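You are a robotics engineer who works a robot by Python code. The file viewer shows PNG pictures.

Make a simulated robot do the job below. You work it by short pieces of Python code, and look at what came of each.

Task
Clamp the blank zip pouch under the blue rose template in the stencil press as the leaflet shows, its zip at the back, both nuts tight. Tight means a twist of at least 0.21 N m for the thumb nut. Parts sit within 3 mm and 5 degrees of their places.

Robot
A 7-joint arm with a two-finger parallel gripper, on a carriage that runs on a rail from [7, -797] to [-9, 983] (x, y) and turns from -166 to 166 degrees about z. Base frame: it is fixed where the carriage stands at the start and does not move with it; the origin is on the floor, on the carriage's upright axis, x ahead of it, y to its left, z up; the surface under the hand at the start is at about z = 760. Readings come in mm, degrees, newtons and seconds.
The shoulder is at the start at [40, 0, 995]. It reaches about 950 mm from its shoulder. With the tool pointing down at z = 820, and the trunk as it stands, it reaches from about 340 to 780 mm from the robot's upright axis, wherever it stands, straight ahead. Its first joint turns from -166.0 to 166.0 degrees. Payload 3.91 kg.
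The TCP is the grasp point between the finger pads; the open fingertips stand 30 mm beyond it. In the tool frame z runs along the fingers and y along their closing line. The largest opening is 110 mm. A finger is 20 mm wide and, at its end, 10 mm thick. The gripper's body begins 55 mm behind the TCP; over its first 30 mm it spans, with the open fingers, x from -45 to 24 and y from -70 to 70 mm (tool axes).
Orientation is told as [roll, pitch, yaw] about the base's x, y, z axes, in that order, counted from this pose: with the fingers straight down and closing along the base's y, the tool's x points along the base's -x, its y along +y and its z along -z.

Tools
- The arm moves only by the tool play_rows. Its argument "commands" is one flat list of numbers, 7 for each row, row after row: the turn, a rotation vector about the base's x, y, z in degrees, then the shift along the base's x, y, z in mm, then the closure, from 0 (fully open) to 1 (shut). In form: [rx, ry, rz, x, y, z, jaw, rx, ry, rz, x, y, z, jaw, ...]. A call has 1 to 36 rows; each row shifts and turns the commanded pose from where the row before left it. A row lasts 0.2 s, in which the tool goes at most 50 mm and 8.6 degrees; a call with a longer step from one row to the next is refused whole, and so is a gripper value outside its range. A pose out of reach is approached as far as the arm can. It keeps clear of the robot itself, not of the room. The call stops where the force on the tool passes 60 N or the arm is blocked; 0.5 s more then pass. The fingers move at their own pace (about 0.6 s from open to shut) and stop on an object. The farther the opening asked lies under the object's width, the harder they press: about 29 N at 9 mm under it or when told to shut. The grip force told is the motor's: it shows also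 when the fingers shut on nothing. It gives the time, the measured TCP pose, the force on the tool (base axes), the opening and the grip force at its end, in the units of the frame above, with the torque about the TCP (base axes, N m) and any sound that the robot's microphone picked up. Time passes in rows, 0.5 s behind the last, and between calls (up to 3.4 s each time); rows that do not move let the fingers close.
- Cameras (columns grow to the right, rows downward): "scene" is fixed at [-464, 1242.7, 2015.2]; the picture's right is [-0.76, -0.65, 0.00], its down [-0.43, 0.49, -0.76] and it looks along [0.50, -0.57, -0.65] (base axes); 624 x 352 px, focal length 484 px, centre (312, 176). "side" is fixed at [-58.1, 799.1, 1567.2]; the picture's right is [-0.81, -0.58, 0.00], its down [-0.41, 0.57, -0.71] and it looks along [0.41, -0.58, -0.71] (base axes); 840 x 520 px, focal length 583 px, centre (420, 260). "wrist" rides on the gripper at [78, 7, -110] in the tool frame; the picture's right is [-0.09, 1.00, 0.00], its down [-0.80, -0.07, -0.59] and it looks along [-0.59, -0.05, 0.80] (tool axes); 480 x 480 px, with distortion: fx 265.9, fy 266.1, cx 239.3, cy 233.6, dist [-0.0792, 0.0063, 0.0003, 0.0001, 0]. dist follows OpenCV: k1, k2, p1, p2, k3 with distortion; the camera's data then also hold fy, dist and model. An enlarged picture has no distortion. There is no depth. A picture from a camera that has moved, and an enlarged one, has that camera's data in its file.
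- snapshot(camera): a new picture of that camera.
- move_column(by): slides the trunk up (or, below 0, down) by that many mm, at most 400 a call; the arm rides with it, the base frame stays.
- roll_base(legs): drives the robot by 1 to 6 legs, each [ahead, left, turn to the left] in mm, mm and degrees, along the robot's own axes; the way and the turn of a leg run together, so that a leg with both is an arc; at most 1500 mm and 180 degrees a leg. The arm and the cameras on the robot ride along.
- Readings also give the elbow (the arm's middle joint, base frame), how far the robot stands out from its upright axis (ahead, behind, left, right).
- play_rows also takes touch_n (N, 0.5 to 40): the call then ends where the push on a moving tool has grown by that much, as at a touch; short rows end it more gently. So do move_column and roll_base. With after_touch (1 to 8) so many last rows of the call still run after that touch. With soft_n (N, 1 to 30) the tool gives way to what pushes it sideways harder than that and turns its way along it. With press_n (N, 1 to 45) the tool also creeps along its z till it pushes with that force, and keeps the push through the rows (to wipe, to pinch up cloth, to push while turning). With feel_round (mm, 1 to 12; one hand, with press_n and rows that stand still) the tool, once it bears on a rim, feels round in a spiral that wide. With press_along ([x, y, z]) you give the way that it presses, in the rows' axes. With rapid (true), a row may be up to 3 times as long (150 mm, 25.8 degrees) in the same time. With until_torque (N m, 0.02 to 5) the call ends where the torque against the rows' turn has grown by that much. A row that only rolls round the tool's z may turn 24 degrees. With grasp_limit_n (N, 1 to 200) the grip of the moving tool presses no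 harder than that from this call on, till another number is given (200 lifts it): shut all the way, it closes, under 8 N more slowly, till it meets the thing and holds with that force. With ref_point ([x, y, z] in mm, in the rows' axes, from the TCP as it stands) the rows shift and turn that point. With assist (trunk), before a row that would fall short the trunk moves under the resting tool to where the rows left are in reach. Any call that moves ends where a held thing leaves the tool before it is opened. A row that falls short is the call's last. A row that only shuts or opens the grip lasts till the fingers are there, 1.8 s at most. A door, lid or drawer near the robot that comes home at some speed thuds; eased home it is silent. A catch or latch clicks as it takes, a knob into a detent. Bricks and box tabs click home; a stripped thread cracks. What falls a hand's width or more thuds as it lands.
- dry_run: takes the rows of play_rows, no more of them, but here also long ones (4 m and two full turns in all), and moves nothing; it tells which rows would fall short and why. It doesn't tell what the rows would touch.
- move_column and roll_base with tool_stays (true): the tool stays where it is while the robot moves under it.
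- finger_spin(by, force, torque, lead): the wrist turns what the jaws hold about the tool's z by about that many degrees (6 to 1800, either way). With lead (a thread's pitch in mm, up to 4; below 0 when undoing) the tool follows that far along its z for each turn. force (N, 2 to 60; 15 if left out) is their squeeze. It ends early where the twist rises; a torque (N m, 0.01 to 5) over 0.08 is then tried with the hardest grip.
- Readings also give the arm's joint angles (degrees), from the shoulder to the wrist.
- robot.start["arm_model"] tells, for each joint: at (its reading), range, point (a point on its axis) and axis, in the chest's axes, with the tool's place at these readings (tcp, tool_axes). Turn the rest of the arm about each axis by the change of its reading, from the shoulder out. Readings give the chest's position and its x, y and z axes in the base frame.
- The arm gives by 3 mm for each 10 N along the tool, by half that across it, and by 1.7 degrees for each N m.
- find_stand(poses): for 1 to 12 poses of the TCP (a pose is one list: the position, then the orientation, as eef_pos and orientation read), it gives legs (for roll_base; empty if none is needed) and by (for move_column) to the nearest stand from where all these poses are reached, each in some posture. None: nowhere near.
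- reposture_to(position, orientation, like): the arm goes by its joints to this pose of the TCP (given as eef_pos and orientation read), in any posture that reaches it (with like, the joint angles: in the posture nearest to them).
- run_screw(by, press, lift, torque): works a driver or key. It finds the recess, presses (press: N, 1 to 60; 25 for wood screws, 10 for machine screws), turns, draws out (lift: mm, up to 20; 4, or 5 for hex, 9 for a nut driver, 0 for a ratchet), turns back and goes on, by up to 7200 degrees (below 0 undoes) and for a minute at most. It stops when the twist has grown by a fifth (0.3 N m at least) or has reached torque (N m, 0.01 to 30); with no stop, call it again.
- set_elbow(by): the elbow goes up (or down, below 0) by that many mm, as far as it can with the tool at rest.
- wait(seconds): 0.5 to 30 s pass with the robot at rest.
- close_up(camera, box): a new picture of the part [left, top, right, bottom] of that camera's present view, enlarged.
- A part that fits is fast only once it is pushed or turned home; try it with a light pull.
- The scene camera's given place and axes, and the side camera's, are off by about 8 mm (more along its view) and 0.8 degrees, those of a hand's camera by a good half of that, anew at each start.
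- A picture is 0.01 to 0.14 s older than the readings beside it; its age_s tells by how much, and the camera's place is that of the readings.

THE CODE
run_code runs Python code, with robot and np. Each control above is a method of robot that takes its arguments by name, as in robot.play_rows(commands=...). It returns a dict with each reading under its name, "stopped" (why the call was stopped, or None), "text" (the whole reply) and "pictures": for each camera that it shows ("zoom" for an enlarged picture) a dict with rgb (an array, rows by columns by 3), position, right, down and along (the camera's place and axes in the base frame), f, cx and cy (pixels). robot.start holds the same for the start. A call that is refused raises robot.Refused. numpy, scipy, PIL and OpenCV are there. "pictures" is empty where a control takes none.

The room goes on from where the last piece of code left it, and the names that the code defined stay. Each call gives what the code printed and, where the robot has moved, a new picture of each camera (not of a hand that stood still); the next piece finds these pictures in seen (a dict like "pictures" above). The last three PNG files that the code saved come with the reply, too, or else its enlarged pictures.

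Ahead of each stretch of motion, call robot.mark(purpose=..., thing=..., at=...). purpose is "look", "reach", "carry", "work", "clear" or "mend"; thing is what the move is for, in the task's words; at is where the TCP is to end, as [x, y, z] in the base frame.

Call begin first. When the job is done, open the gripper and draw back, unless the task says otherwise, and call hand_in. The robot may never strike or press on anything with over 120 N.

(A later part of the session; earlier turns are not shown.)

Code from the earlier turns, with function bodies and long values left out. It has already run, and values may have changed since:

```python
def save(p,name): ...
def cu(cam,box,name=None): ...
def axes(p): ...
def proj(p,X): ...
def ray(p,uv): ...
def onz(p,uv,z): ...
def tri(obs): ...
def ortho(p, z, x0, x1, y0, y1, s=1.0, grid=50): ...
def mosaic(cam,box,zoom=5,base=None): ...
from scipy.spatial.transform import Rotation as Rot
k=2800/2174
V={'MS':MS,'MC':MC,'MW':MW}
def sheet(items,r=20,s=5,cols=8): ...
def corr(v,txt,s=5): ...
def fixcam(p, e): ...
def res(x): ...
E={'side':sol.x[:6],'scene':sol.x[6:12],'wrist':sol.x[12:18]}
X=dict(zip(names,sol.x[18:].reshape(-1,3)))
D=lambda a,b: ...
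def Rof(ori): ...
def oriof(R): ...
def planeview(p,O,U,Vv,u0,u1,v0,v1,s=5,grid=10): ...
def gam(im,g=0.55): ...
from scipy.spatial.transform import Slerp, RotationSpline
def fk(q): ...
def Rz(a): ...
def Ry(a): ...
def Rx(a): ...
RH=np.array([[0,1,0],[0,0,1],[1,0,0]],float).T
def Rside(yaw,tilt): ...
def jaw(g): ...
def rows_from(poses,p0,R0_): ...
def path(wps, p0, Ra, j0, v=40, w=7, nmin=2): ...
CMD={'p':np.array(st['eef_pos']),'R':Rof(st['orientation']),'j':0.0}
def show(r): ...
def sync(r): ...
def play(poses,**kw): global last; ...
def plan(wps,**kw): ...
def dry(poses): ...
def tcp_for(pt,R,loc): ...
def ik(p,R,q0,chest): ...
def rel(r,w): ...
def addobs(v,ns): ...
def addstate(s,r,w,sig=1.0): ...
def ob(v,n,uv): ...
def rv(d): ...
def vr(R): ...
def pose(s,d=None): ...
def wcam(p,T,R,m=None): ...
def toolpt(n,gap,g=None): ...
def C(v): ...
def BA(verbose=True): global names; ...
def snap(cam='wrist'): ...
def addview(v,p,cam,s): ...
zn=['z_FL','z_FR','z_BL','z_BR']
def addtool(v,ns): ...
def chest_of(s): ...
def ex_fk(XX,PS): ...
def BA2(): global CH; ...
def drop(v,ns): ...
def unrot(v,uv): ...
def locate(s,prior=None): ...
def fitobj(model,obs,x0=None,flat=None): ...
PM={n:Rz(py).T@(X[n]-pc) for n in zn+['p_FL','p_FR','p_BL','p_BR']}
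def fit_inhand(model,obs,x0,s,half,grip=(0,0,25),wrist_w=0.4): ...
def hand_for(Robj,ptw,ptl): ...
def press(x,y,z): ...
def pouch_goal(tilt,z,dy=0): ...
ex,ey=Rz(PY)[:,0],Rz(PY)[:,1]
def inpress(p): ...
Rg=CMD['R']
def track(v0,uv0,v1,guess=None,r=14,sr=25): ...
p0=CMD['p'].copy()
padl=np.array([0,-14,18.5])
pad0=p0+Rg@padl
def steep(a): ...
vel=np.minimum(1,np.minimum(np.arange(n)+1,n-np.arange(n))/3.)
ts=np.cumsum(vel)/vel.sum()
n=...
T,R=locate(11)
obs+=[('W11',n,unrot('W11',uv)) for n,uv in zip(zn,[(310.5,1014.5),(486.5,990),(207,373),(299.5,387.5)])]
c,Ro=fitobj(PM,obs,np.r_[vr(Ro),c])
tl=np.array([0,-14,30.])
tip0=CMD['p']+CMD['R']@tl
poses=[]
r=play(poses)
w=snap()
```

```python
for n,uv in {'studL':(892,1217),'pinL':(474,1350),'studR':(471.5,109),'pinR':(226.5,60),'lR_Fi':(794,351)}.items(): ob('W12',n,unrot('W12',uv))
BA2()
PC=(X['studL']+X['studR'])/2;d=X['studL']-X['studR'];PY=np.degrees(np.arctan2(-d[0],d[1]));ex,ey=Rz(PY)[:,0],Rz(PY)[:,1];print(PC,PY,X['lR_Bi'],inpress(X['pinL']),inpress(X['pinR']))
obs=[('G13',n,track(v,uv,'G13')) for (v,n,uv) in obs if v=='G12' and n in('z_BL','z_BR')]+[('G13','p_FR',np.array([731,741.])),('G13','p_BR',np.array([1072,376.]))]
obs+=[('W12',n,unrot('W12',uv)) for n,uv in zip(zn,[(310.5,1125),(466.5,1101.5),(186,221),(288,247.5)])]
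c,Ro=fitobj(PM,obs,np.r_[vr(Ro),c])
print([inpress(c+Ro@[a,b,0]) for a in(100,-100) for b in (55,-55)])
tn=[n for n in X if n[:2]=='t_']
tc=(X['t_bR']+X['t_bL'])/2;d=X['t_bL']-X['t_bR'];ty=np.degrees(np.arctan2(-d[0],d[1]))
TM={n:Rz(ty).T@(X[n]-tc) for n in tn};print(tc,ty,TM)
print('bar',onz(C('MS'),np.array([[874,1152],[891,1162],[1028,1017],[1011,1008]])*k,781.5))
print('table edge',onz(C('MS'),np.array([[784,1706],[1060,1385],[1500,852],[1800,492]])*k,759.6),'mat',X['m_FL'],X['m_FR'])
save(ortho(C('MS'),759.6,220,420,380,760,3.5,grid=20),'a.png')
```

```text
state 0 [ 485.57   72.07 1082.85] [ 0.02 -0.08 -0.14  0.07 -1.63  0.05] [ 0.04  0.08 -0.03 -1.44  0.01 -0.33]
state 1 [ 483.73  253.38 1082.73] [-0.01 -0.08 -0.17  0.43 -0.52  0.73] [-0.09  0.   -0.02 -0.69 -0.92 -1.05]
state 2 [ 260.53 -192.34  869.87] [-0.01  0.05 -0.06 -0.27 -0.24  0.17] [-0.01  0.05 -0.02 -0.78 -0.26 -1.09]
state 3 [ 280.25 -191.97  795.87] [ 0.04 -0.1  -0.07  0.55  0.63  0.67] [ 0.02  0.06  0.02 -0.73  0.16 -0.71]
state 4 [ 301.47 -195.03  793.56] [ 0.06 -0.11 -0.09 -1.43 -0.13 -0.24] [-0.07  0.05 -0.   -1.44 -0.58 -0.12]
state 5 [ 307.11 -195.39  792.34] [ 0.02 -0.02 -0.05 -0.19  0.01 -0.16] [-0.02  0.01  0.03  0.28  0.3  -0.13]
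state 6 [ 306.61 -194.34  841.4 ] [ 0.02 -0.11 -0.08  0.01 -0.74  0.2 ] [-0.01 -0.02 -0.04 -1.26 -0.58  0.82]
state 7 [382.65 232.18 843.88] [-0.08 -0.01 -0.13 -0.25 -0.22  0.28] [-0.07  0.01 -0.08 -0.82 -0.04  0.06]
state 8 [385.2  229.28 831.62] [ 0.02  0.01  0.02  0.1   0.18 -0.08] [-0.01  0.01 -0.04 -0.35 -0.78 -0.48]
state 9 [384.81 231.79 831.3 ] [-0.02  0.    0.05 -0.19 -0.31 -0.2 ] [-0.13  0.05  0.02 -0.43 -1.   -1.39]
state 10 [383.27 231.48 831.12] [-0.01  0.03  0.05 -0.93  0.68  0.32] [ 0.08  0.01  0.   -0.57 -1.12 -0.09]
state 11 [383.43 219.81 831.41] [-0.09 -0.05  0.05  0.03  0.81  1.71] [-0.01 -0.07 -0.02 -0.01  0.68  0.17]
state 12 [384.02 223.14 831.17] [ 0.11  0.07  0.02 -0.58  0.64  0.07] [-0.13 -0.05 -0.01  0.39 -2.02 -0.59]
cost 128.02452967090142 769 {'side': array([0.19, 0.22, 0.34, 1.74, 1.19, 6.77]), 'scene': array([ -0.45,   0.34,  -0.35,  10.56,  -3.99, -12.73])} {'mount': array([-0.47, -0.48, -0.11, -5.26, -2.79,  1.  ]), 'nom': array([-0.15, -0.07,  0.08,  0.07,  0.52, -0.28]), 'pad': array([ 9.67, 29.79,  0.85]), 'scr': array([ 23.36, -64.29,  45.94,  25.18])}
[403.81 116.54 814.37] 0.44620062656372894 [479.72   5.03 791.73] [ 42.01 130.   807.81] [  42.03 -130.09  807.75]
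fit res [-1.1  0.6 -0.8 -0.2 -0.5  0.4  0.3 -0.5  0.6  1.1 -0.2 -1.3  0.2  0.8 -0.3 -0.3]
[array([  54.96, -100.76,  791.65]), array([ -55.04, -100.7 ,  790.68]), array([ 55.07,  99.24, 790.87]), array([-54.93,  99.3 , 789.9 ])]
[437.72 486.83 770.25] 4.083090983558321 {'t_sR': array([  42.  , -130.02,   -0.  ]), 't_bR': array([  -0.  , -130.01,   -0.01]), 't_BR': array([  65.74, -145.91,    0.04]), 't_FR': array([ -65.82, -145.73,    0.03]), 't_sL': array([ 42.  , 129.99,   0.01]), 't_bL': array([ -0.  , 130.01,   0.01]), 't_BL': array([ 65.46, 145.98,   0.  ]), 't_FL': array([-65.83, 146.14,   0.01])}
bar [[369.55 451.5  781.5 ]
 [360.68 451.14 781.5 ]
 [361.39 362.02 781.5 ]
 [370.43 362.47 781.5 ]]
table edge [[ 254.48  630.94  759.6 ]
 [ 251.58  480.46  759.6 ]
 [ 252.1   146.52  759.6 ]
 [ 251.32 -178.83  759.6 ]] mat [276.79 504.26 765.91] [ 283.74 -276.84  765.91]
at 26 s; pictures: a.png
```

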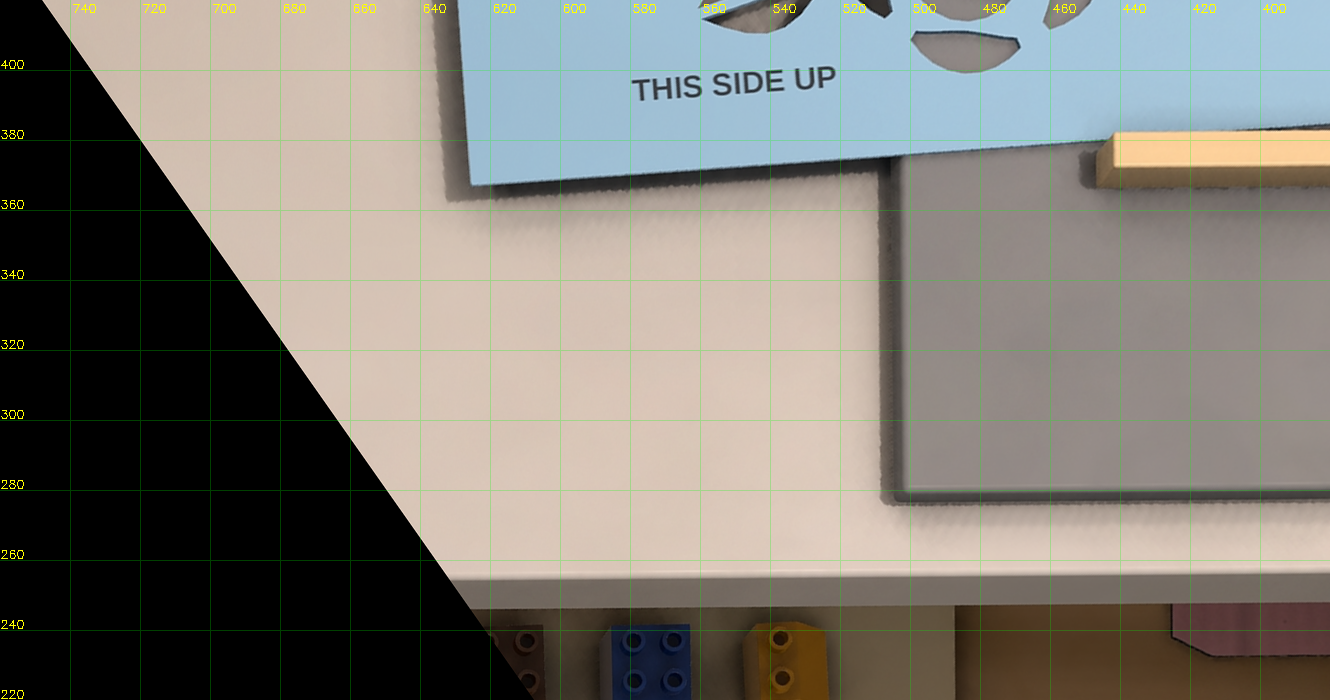

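```python
PL=np.array([33,-129,0.])
pt0=tc+Rz(ty)@PL;Rt0=Rside(ty,90);print(pt0)
pre=np.r_[pt0[:2],770.3+30+6]
Rmid=Slerp([0,1],Rot.from_matrix([CMD['R'],Rt0]))
poses=plan([(CMD['p']+[0,8,32],Rmid(0.06).as_matrix(),jaw(36)),(np.array([430,295,880]),Rmid(0.55).as_matrix(),jaw(36)),(pre+[-2,-3,30],Rmid(0.97).as_matrix(),jaw(36)),(pre,Rt0,jaw(36))],v=25,w=7)
poses=[(p,R_,jaw(36) if i>2 else jaw(28)) for i,(p,R_,j) in enumerate(poses)]
Rt1=Rside(PY,90)
rest=[(np.array([477,481,800.]),Rt1,jaw(36)),(np.array([330.5,481,800.]),Rt1,jaw(36)),(np.array([300,520,860.]),Rside(PY,70),jaw(36)),(np.array([200,590,830.]),Rside(PY,20),jaw(36)),(np.array([185,610,767.]),Rside(PY,0),jaw(36)),(np.array([215,610,767.]),Rside(PY,0),jaw(36))]
dry(poses+rest)
q=np.array(last['joint angles']);ch=np.array(last['chest position'])
for i,(p,R_,j) in enumerate(poses+path(rest,pre,Rt0,0)):
    q,e=ik(p,R_,q,ch)
    if i%3==0: print(i,p.round(0),q.round(0),round(e,1),(fk(q)[2][[3,5]]+ch).round(0).ravel(),'low tip',min((p+R_@[a,b,30])[2] for a in(-10,10) for b in (-28,28)).round(0))
```

```text
[479.82 360.5  770.25]
22 every row is in reach
0 [384. 226. 842.] [  6.  30.  35. 130. 125. -61.  70.] 0.0 [ 254.  181. 1309.  385.  341. 1012.] low tip 801.0
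3 [390. 248. 872.] [ 11.  24.  41. 130. 127. -58.  50.] 0.0 [ 221.  173. 1330.  376.  345. 1052.] low tip 832.0
6 [416. 279. 879.] [ 16.  25.  48. 127. 128. -54.  26.] 0.0 [ 223.  157. 1327.  392.  348. 1070.] low tip 841.0
9 [445. 314. 876.] [ 21.  31.  54. 121. 129. -52.   3.] 0.0 [ 251.  134. 1308.  422.  353. 1076.] low tip 840.0
12 [474. 352. 848.] [ 21.  43.  58. 114. 128. -53. -19.] 0.0 [ 304.  111. 1259.  465.  362. 1053.] low tip 817.0
15 [480. 361. 806.] [ 20.  50.  57. 112. 124. -51. -28.] 0.0 [ 334.  104. 1221.  480.  361. 1011.] low tip 776.0
18 [479. 451. 802.] [  8.  54.  55. 104. 125. -54. -19.] 0.0 [ 358.  170. 1200.  479.  451. 1007.] low tip 772.0
21 [443. 481. 800.] [  3.  53.  55. 106. 125. -52. -12.] 0.0 [ 354.  194. 1207.  443.  481. 1005.] low tip 770.0
24 [329. 481. 800.] [ -1.  45.  56. 124. 122. -44.   5.] 0.0 [ 318.  215. 1251.  327.  481. 1005.] low tip 770.0
27 [303. 517. 859.] [-12.  32.  55. 128. 113. -46.  25.] 0.0 [ 242.  258. 1307.  238.  516. 1053.] low tip 822.0
30 [267. 545. 857.] [-31.  33.  49. 130.  96. -59.  52.] 0.0 [ 217.  324. 1300.  146.  544. 1022.] low tip 816.0
33 [226. 570. 846.] [-50.  41.  43. 129.  88. -79.  69.] 0.0 [ 193.  406. 1262.   61.  569.  967.] low tip 805.0
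36 [198. 592. 827.] [-65.  52.  34. 122.  86. -97.  78.] 0.0 [ 154.  480. 1203.    4.  590.  892.] low tip 791.0
39 [185. 610. 767.] [ -76.   69.   24.  110.   83. -111.   85.] 0.0 [ 111.  541. 1100.  -20.  608.  770.] low tip 739.0
at 26 s; pictures: scene, wrist, side
```

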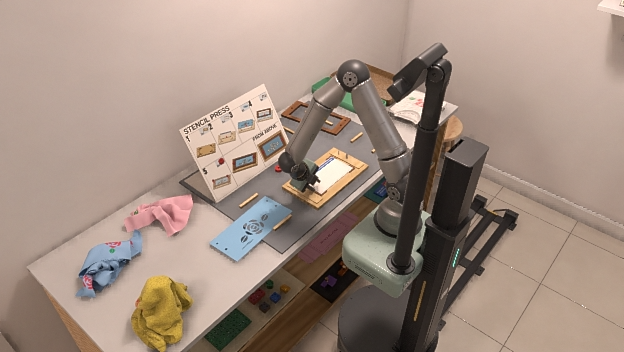

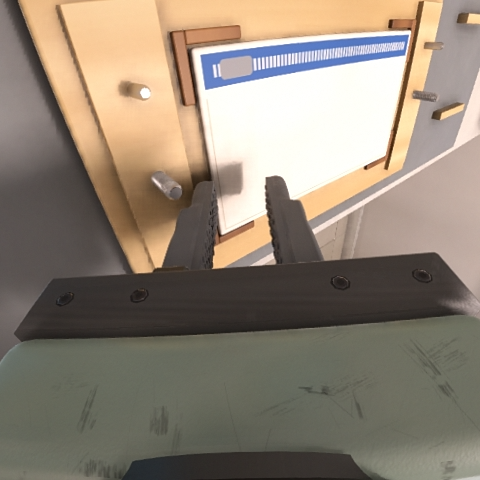

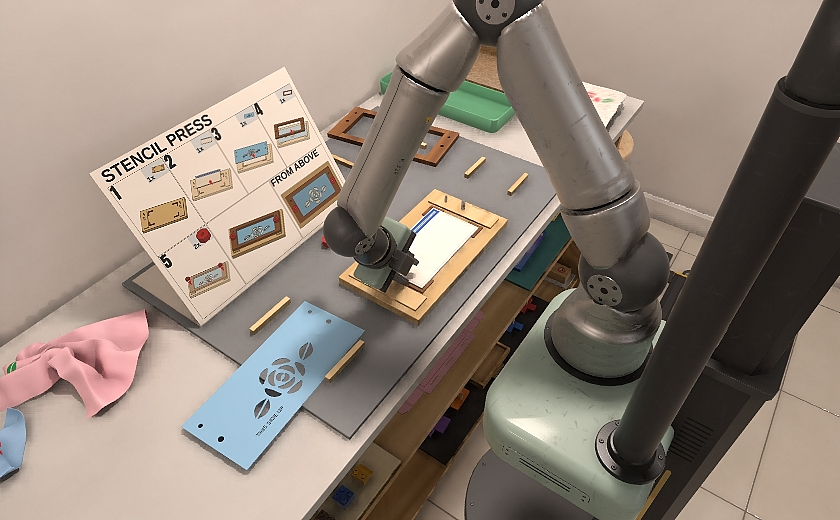

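```python
robot.mark(purpose='reach',thing='blue rose template',at=[479.8,360.5,800])
pre=np.r_[pt0[:2],770.3+30+2]
poses=plan([(CMD['p']+[0,8,32],Rmid(0.06).as_matrix(),jaw(36)),(np.array([430,295,875]),Rmid(0.55).as_matrix(),jaw(36)),(pre+[-2,-3,30],Rmid(0.97).as_matrix(),jaw(36)),(pre+[0,0,3],Rt0,jaw(36))],v=25,w=7)+[(pre,Rt0,jaw(36))]
poses=[(p,R_,jaw(36) if i>2 else jaw(28)) for i,(p,R_,j) in enumerate(poses)]
r=play(poses)
robot.mark(purpose='work',thing='blue rose template',at=[330.5,481,798])
poses=[(pre,Rt0,jaw(36))]*4+plan([(pre+[-0.5,40,0],Rside(ty-1.2,90),jaw(36))],v=10)
r=play(poses,press_n=7)
p=cu('side',[140,280,400,500],'a.png')
save(ortho(fixcam(p,E['side']),770.25,340,560,300,720,3.5,grid=20),'b.png')
```

```text
{'stopped': None, 'clock': 29.8, 'eef_pos': [480.2, 360.1, 802.0], 'orientation': [-0.2, 0.1, -86.0], 'ft_force': [0.9, 0.1, -0.6], 'moment': [0.0, 0.0, -0.01], 'finger_gap': 35.6, 'finger_force': 0.3, 'joint angles': [20.3, 50.6, 56.2, 111.8, 124.0, -50.8, -27.4], 'elbow': [335.2, 104.8, 1219.8], 'chest position': [-3.2, 181.7, 994.8]}
["joints allow a turn about the tool's z of: [230.0, -150.0]"]
cmd [479.82 360.5  802.3 ] err [ 0.38 -0.4  -0.3 ] [ 0.09  0.21 -0.08]
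{'stopped': None, 'clock': 32.2, 'eef_pos': [479.5, 399.3, 801.3], 'orientation': [0.1, -0.2, -86.8], 'ft_force': [0.3, -3.1, 8.0], 'moment': [-0.06, 0.03, 0.0], 'finger_gap': 35.5, 'finger_force': 0.2, 'joint angles': [14.5, 52.0, 55.4, 108.7, 124.1, -51.8, -23.3], 'elbow': [348.4, 131.4, 1209.5], 'chest position': [-3.5, 181.4, 994.9]}
["joints allow a turn about the tool's z of: [220.0, -160.0]"]
cmd [479.32 400.5  802.3 ] err [ 0.18 -1.2  -1.  ] [-0.19 -0.11  0.32]
at 32 s; pictures: scene, wrist, side, a.png, b.png
```

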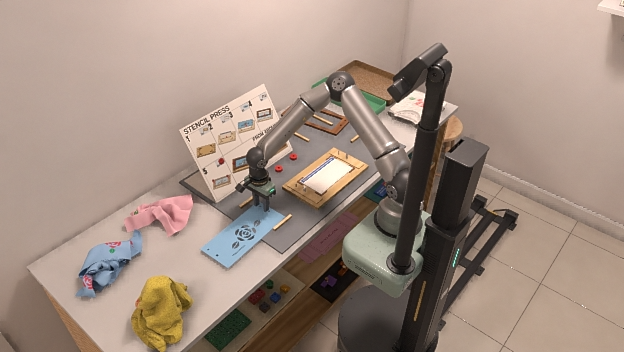

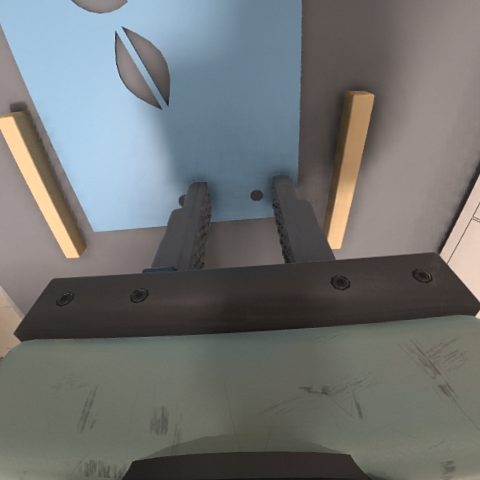

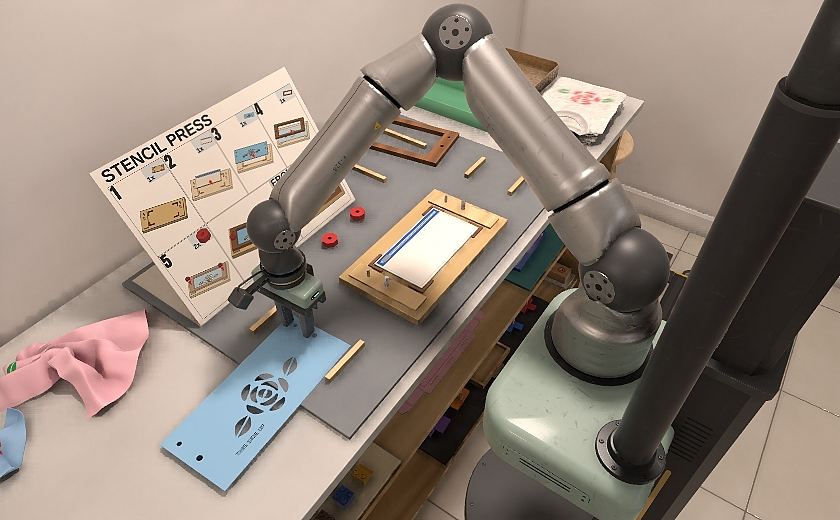

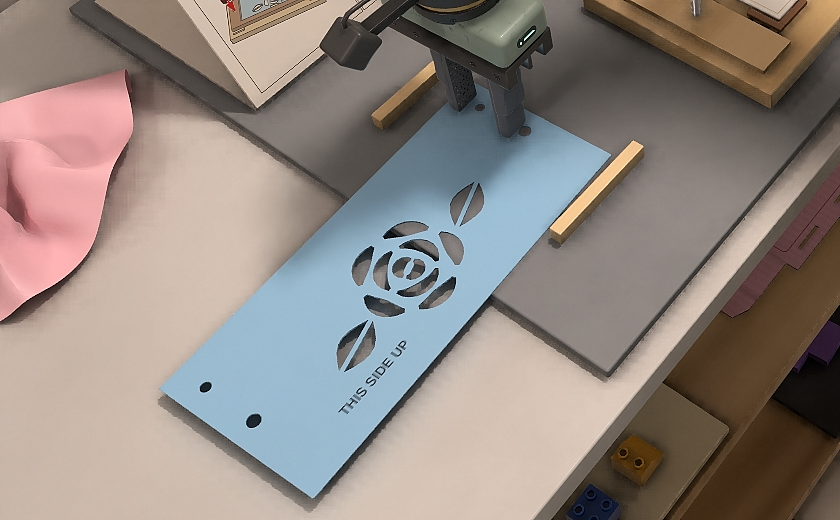

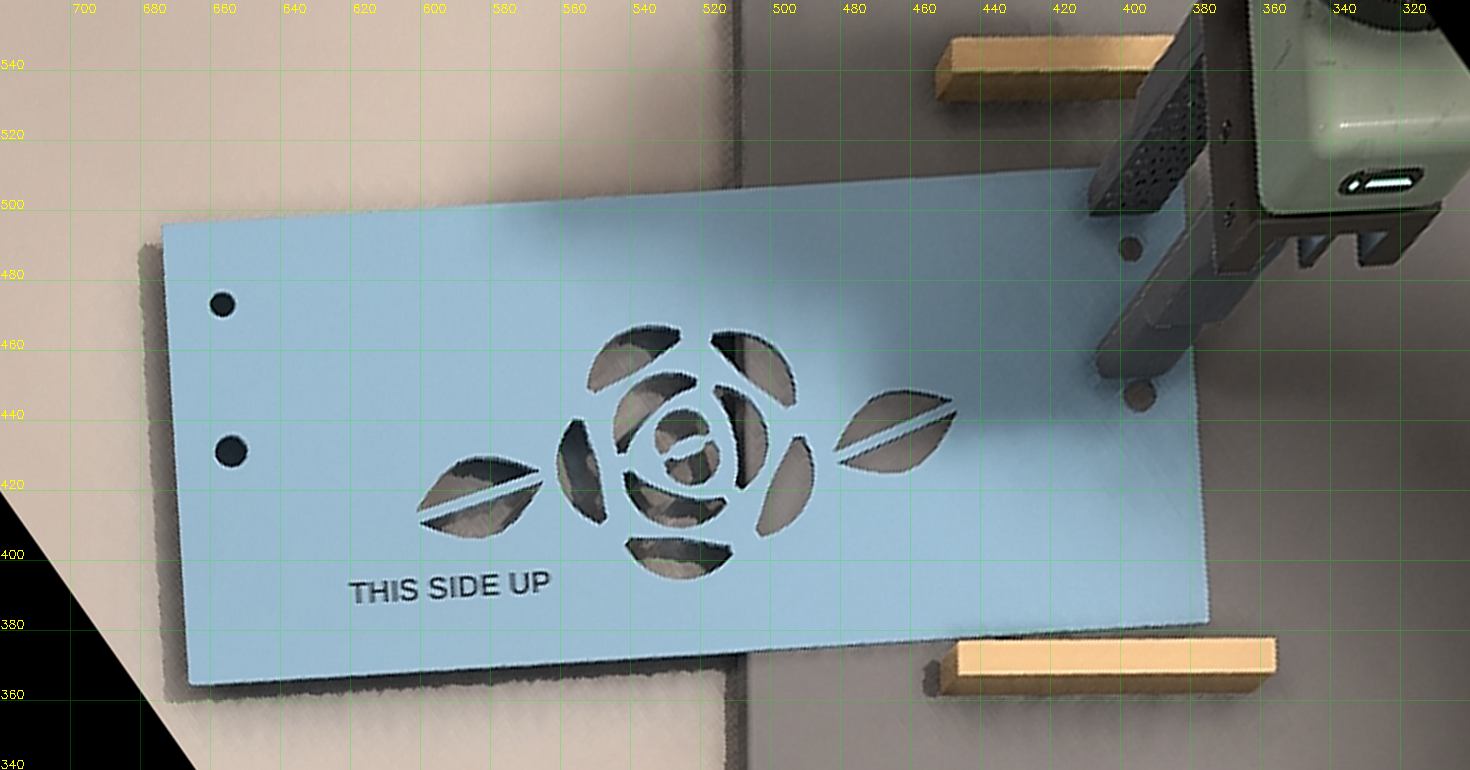

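```python
z=CMD['p'][2];J=jaw(36)
poses=plan([(np.array([478.5,468,z]),Rside(PY+0.2,90),J),(np.array([474,480,z]),Rt1,J),(np.array([460,484,z]),Rt1,J),(np.array([329.5,483,z]),Rt1,J)],v=12)
r=play(poses,press_n=7)
p=cu('side',[130,330,400,520],'a.png')
save(ortho(fixcam(p,E['side']),770.25,200,420,400,820,3.5,grid=20),'b.png')
```

```text
{'stopped': None, 'clock': 36.3, 'eef_pos': [330.8, 483.5, 800.7], 'orientation': [0.0, 0.0, -89.4], 'ft_force': [2.7, -1.8, 8.6], 'moment': [-0.02, -0.03, -0.02], 'finger_gap': 36.1, 'finger_force': 0.8, 'joint angles': [-0.6, 45.0, 55.9, 122.8, 123.0, -44.3, 4.2], 'elbow': [321.6, 218.1, 1247.4], 'chest position': [-3.3, 181.5, 994.9]}
["joints allow a turn about the tool's z of: [200.0, -190.0]"]
cmd [329.5 483.  802.3] err [ 1.3  0.5 -1.6] [-0.    0.    0.15]
at 36 s; pictures: scene, wrist, side, a.png, b.png
```

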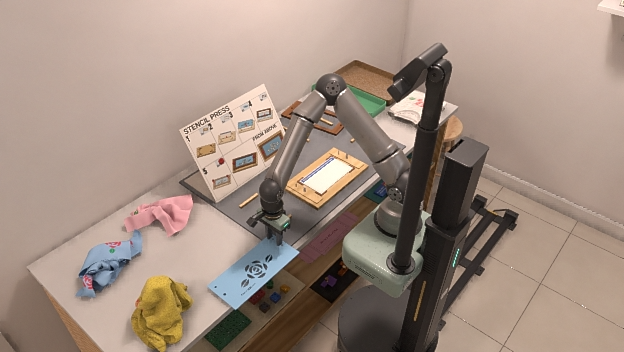

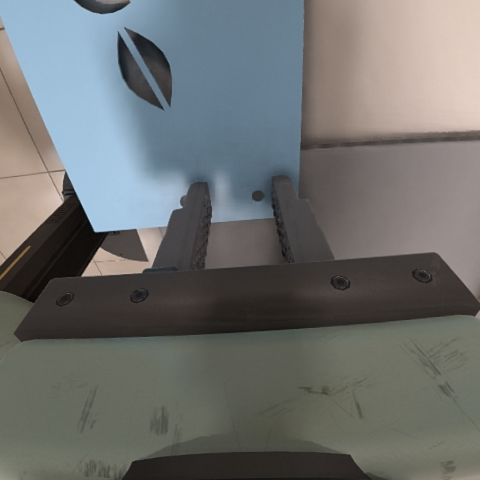

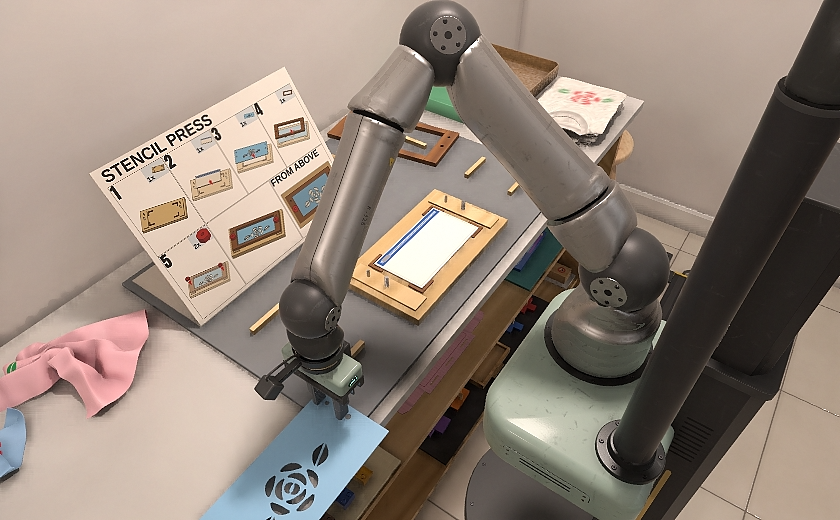

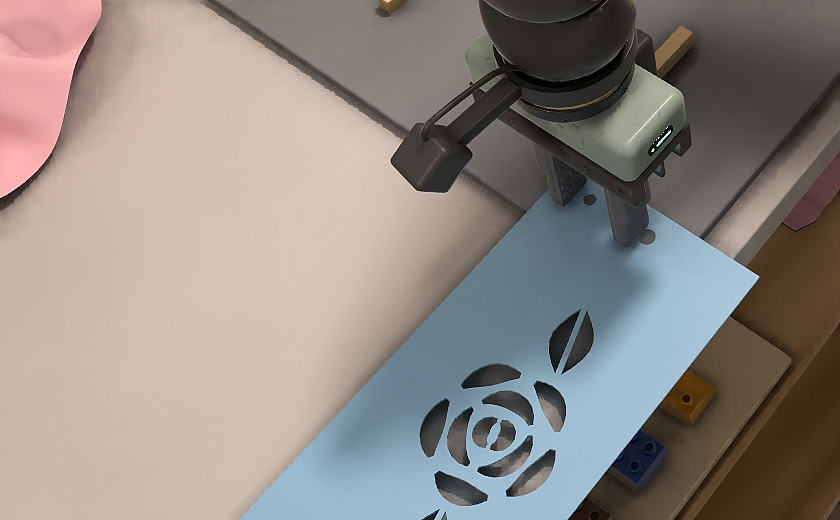

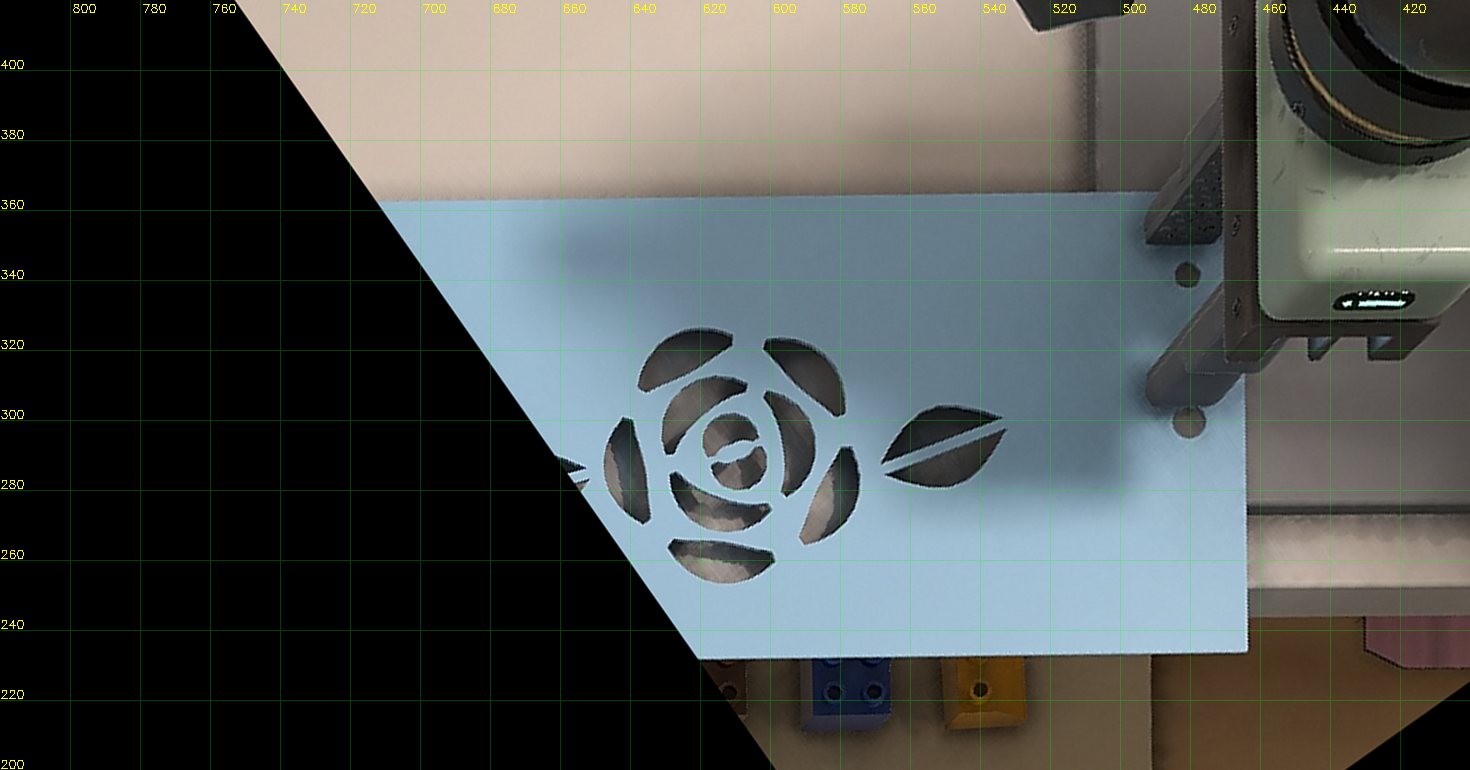

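```python
CMD['p']=np.array([329.5,483,799.])
Rh=Rz(0.8)@Rx(-2.25)@RH
J2=jaw(18)
ph=np.array([186,610,768.])
poses=plan([(np.array([326,486,825.]),Rside(PY,88),J),(np.array([280,525,842.]),Rside(PY,62),jaw(30)),(np.array([205,585,815.]),Rside(PY,20),J2),(ph,Rh,J2)],v=25,w=7)
poses=[(CMD['p']+[0,0,3],Rt1,J)]+[(p,R_,J if i<3 else J2) for i,(p,R_,j) in enumerate(poses)]
for p,R_,j in poses[::2]: print((p+R_@[0,-28,30]).round(0),(p+R_@[0,-60,-55]).round(0))
d=dry(poses)
if 'every row is in reach' in d['text']:
    robot.mark(purpose='reach',thing='blue rose template',at=[214,610,766])
    r=play(poses);w=snap();rel(r,w);addstate(13,r,w)
    addview('W13',mosaic('wrist',[180,0,300,270],5),'wrist',13)
    addview('G14',mosaic('side',[190,385,420,520],6),'side',13)
    addview('C14',cu('scene',[195,230,335,320]),'scene',13)
    save(V['G14'],'a.png');save(gam(np.rot90(V['W13']['rgb']).copy(),0.7),'b.png');save(V['C14'],'c.png')
```

```text
[302. 483. 772.] [270. 483. 857.]
[299. 486. 794.] [263. 486. 878.]
[282. 509. 802.] [225. 508. 873.]
[262. 534. 801.] [188. 534. 853.]
[242. 558. 793.] [156. 557. 822.]
[226. 580. 781.] [135. 579. 786.]
[218. 600. 759.] [130. 598. 739.]
[216. 609. 740.] [131. 607. 708.]
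15 every row is in reach
{'stopped': None, 'clock': 40.3, 'eef_pos': [186.2, 610.3, 766.0], 'orientation': [89.8, -2.2, -89.4], 'ft_force': [0.2, -0.1, -0.5], 'moment': [-0.02, 0.0, 0.02], 'finger_gap': 17.9, 'finger_force': 0.0, 'joint angles': [-84.2, 66.6, 14.7, 109.9, 88.7, -103.2, 83.2], 'elbow': [64.9, 546.5, 1112.0], 'chest position': [-2.1, 180.0, 997.0]}
["joints allow a turn about the tool's z of: [90.0, -250.0]"]
cmd [186. 610. 768.] err [ 0.2  0.3 -2. ] [ 0.05  0.2  -0.21]
cam in tool [  78.13    7.22 -110.91] fk-eef [ 0.81 -2.33  1.11] [-0.22  0.   -0.14]
at 40 s; pictures: scene, wrist, side, a.png, b.png, c.png
```

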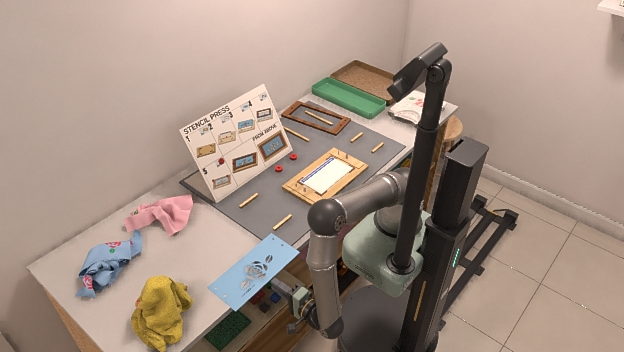

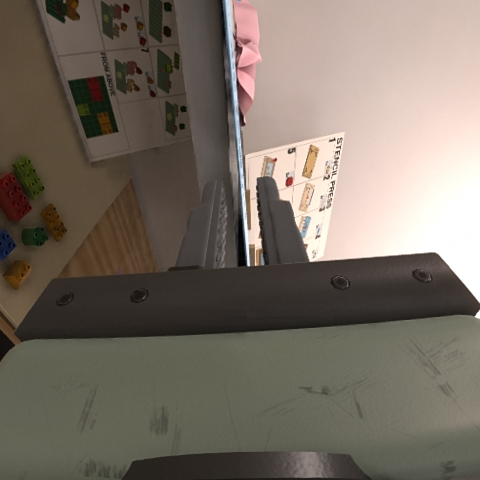

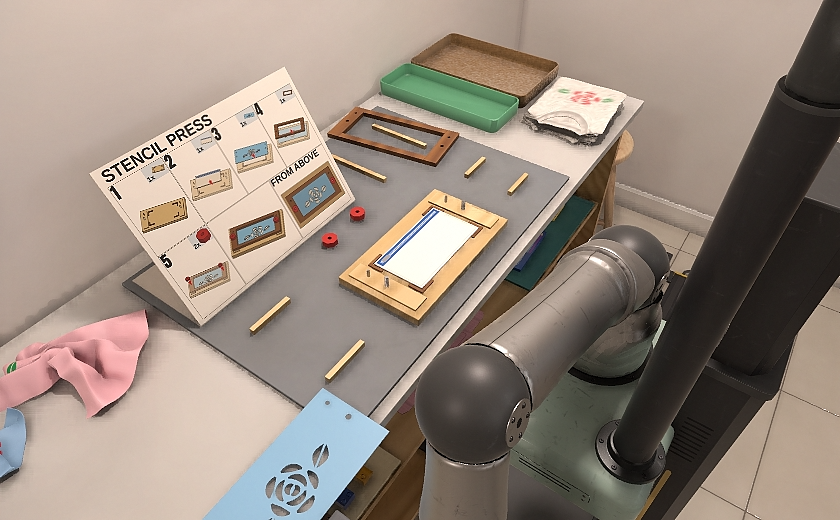

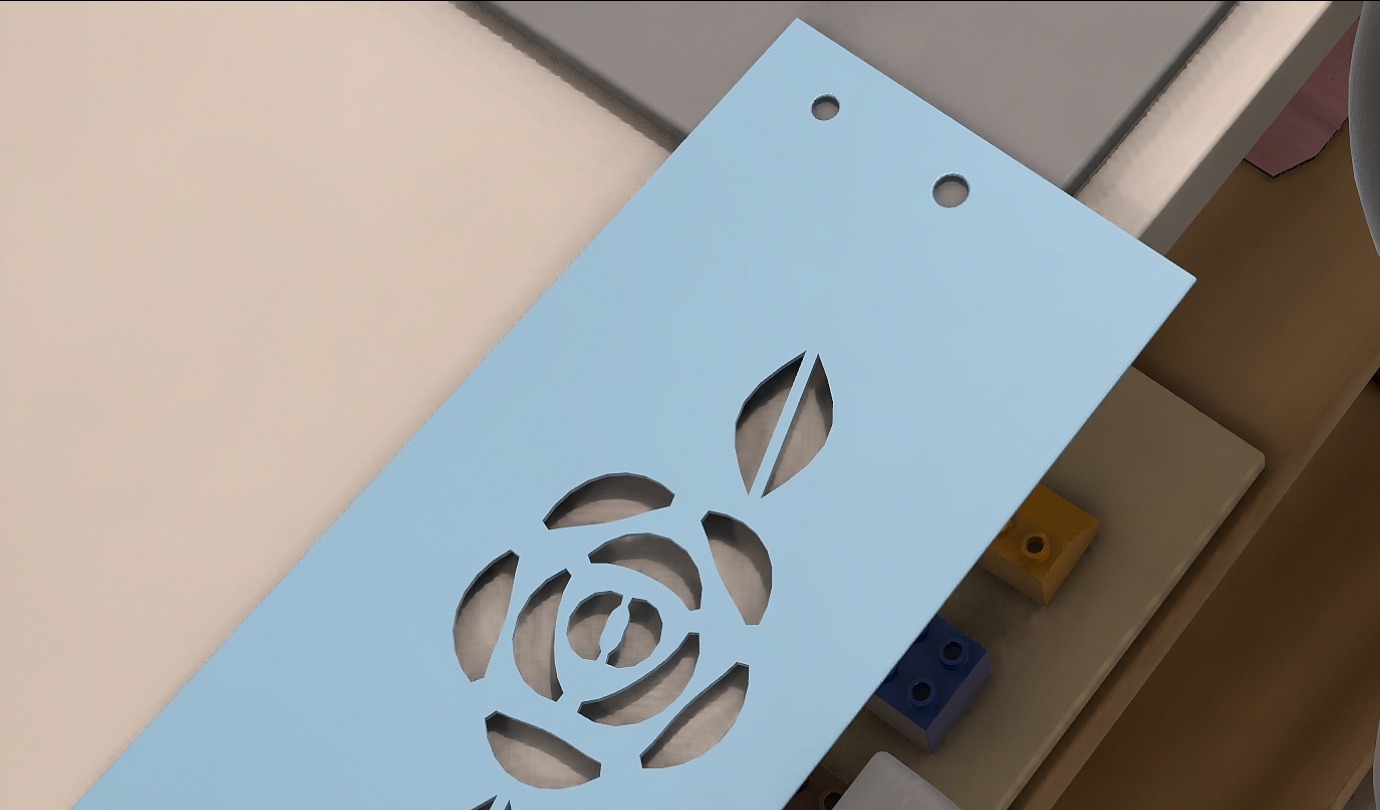

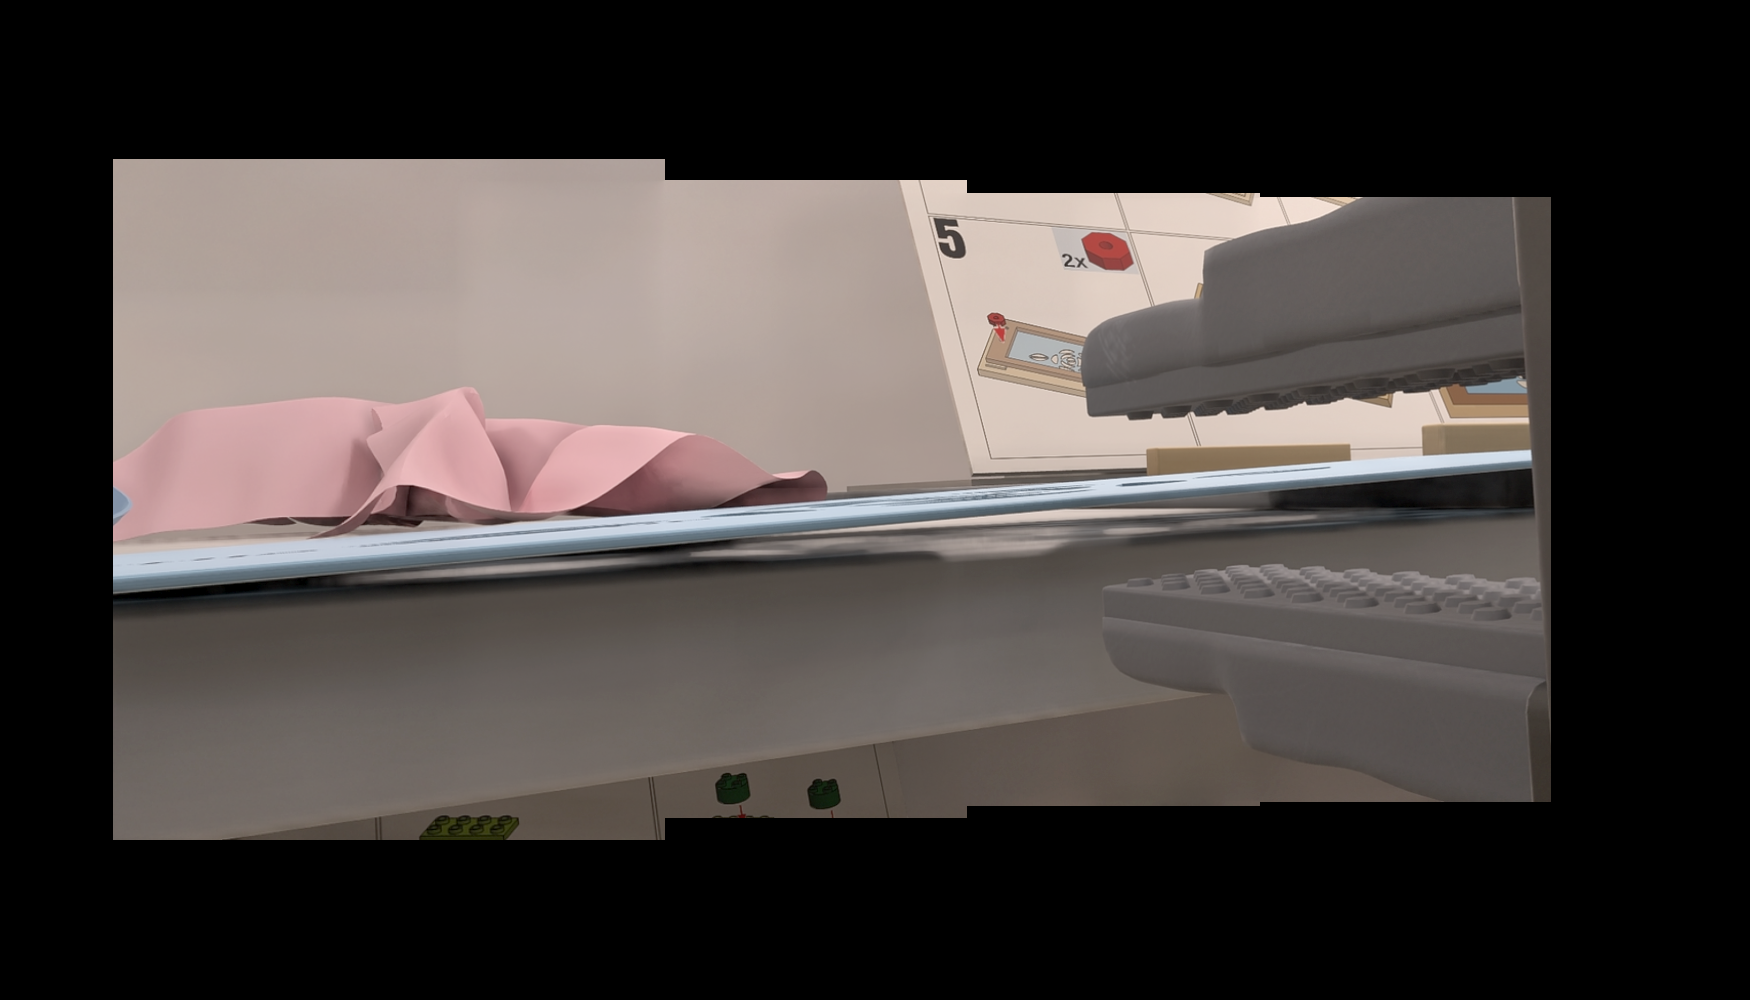

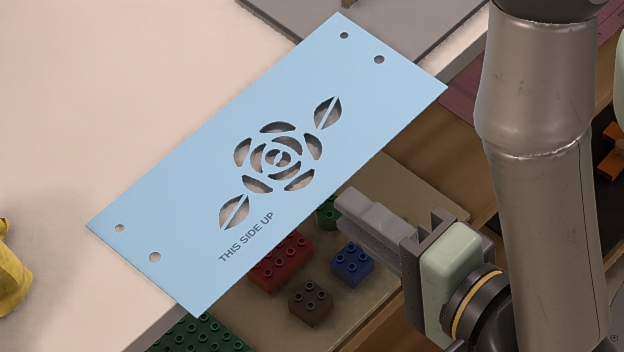

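```python
obs=[('G14',n,np.array(uv,float)) for n,uv in {'t_sR':(825,107),'t_bR':(950.5,190),'t_BR':(797,17),'t_FR':(1196,278.5)}.items()]+[('C14',n,np.array(uv,float)) for n,uv in {'t_sR':(344,35.3),'t_bR':(379,59.5),'t_sL':(119.3,228),'t_bL':(154.5,257),'t_BL':(84.5,226.5),'t_FL':(195,317),'t_FR':(448,86)}.items()]
c,Ro=fitobj(TM,obs,np.r_[-2.2,0,0.8,297.5,610,766]);print(c,vr(Ro),'edge mid',c+Ro@[-65.8,0,-0.5])
T,R=locate(13)
cw=C('W13')
for uv in [(200,578),(700,531),(1100,497),(1500,464)]:
    d=ray(cw,unrot('W13',uv));n=Ro[:,0];t=((c+Ro@[-65.8,0,0]-cw['position'])@n)/(d@n);pt=cw['position']+t*d;print(pt,(pt-T)@R)
```

```text
fit res [ 0.1  0.1 -0.1  0.3  0.   0.1 -0.1 -0.5  0.4 -0.1  0.2 -0.4 -0.4  0.2 -0.5  0.  -0.  -1.2  0.5  0.8 -0.   0.4]
[297.42 610.96 767.48] [-2.24  0.42  0.1 ] edge mid [231.62 610.84 767.46]
state 13 [186.17 609.87 765.71] [ 89.8   -2.31 -89.47] vs cmd [ 0.17 -0.13 -2.29] [-0.06  0.2  -0.28] vs fk [0.03 0.43 0.29] res 0
[231.45 697.46 762.08] [87.25  0.05 46.09]
[231.52 657.54 763.9 ] [47.28  0.25 45.8 ]
[231.61 612.04 765.52] [ 1.76  0.04 45.46]
[231.73 545.36 767.74] [-64.96  -0.44  44.96]
at 40 s; pictures: none, as the robot has not moved
```

```python
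CMD['p']=CMD['p']+[0,0,-2.2]
pg=CMD['p']+[27.7,1.0,0]
r=play(plan([(pg,Rh,J2)],v=10)+[(pg,Rh,1.0)])
robot.mark(purpose='carry',thing='blue rose template',at=[320.5,116,813])
r=play(plan([(pg+[0,0,22],Rz(0.8)@Rx(-1.2)@RH,1.0)],v=9))
w=snap();addstate(14,r,w)
addview('W14',mosaic('wrist',[180,0,300,270],5),'wrist',14)
save(gam(np.rot90(V['W14']['rgb']).copy(),0.7),'b.png')
```

```text
{'stopped': None, 'clock': 41.9, 'eef_pos': [214.1, 613.0, 766.8], 'orientation': [89.8, -2.2, -89.5], 'ft_force': [-0.1, -1.1, 0.1], 'moment': [0.07, -0.06, 0.0], 'finger_gap': 0.6, 'finger_force': 29.5, 'joint angles': [-85.1, 65.5, 9.6, 110.1, 88.0, -98.5, 82.9], 'elbow': [63.2, 540.7, 1118.6], 'chest position': [-2.3, 181.9, 995.4]}
["joints allow a turn about the tool's z of: [90.0, -250.0]"]
cmd [213.7 611.  765.8] err [0.4 2.  1. ] [ 0.05  0.2  -0.31]
{'stopped': None, 'clock': 43.2, 'eef_pos': [213.9, 610.1, 789.2], 'orientation': [89.9, -1.3, -89.3], 'ft_force': [-0.6, -0.2, -1.2], 'moment': [-0.04, 0.04, 0.02], 'finger_gap': 0.6, 'finger_force': 29.0, 'joint angles': [-84.9, 62.2, 9.9, 112.4, 88.1, -98.6, 82.7], 'elbow': [62.4, 534.4, 1141.6], 'chest position': [-2.3, 181.9, 995.4]}
["joints allow a turn about the tool's z of: [90.0, -250.0]"]
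cmd [213.7 611.  787.8] err [ 0.2 -0.9  1.4] [-0.1  0.1 -0.1]
at 43 s; pictures: scene, wrist, side, b.png
```

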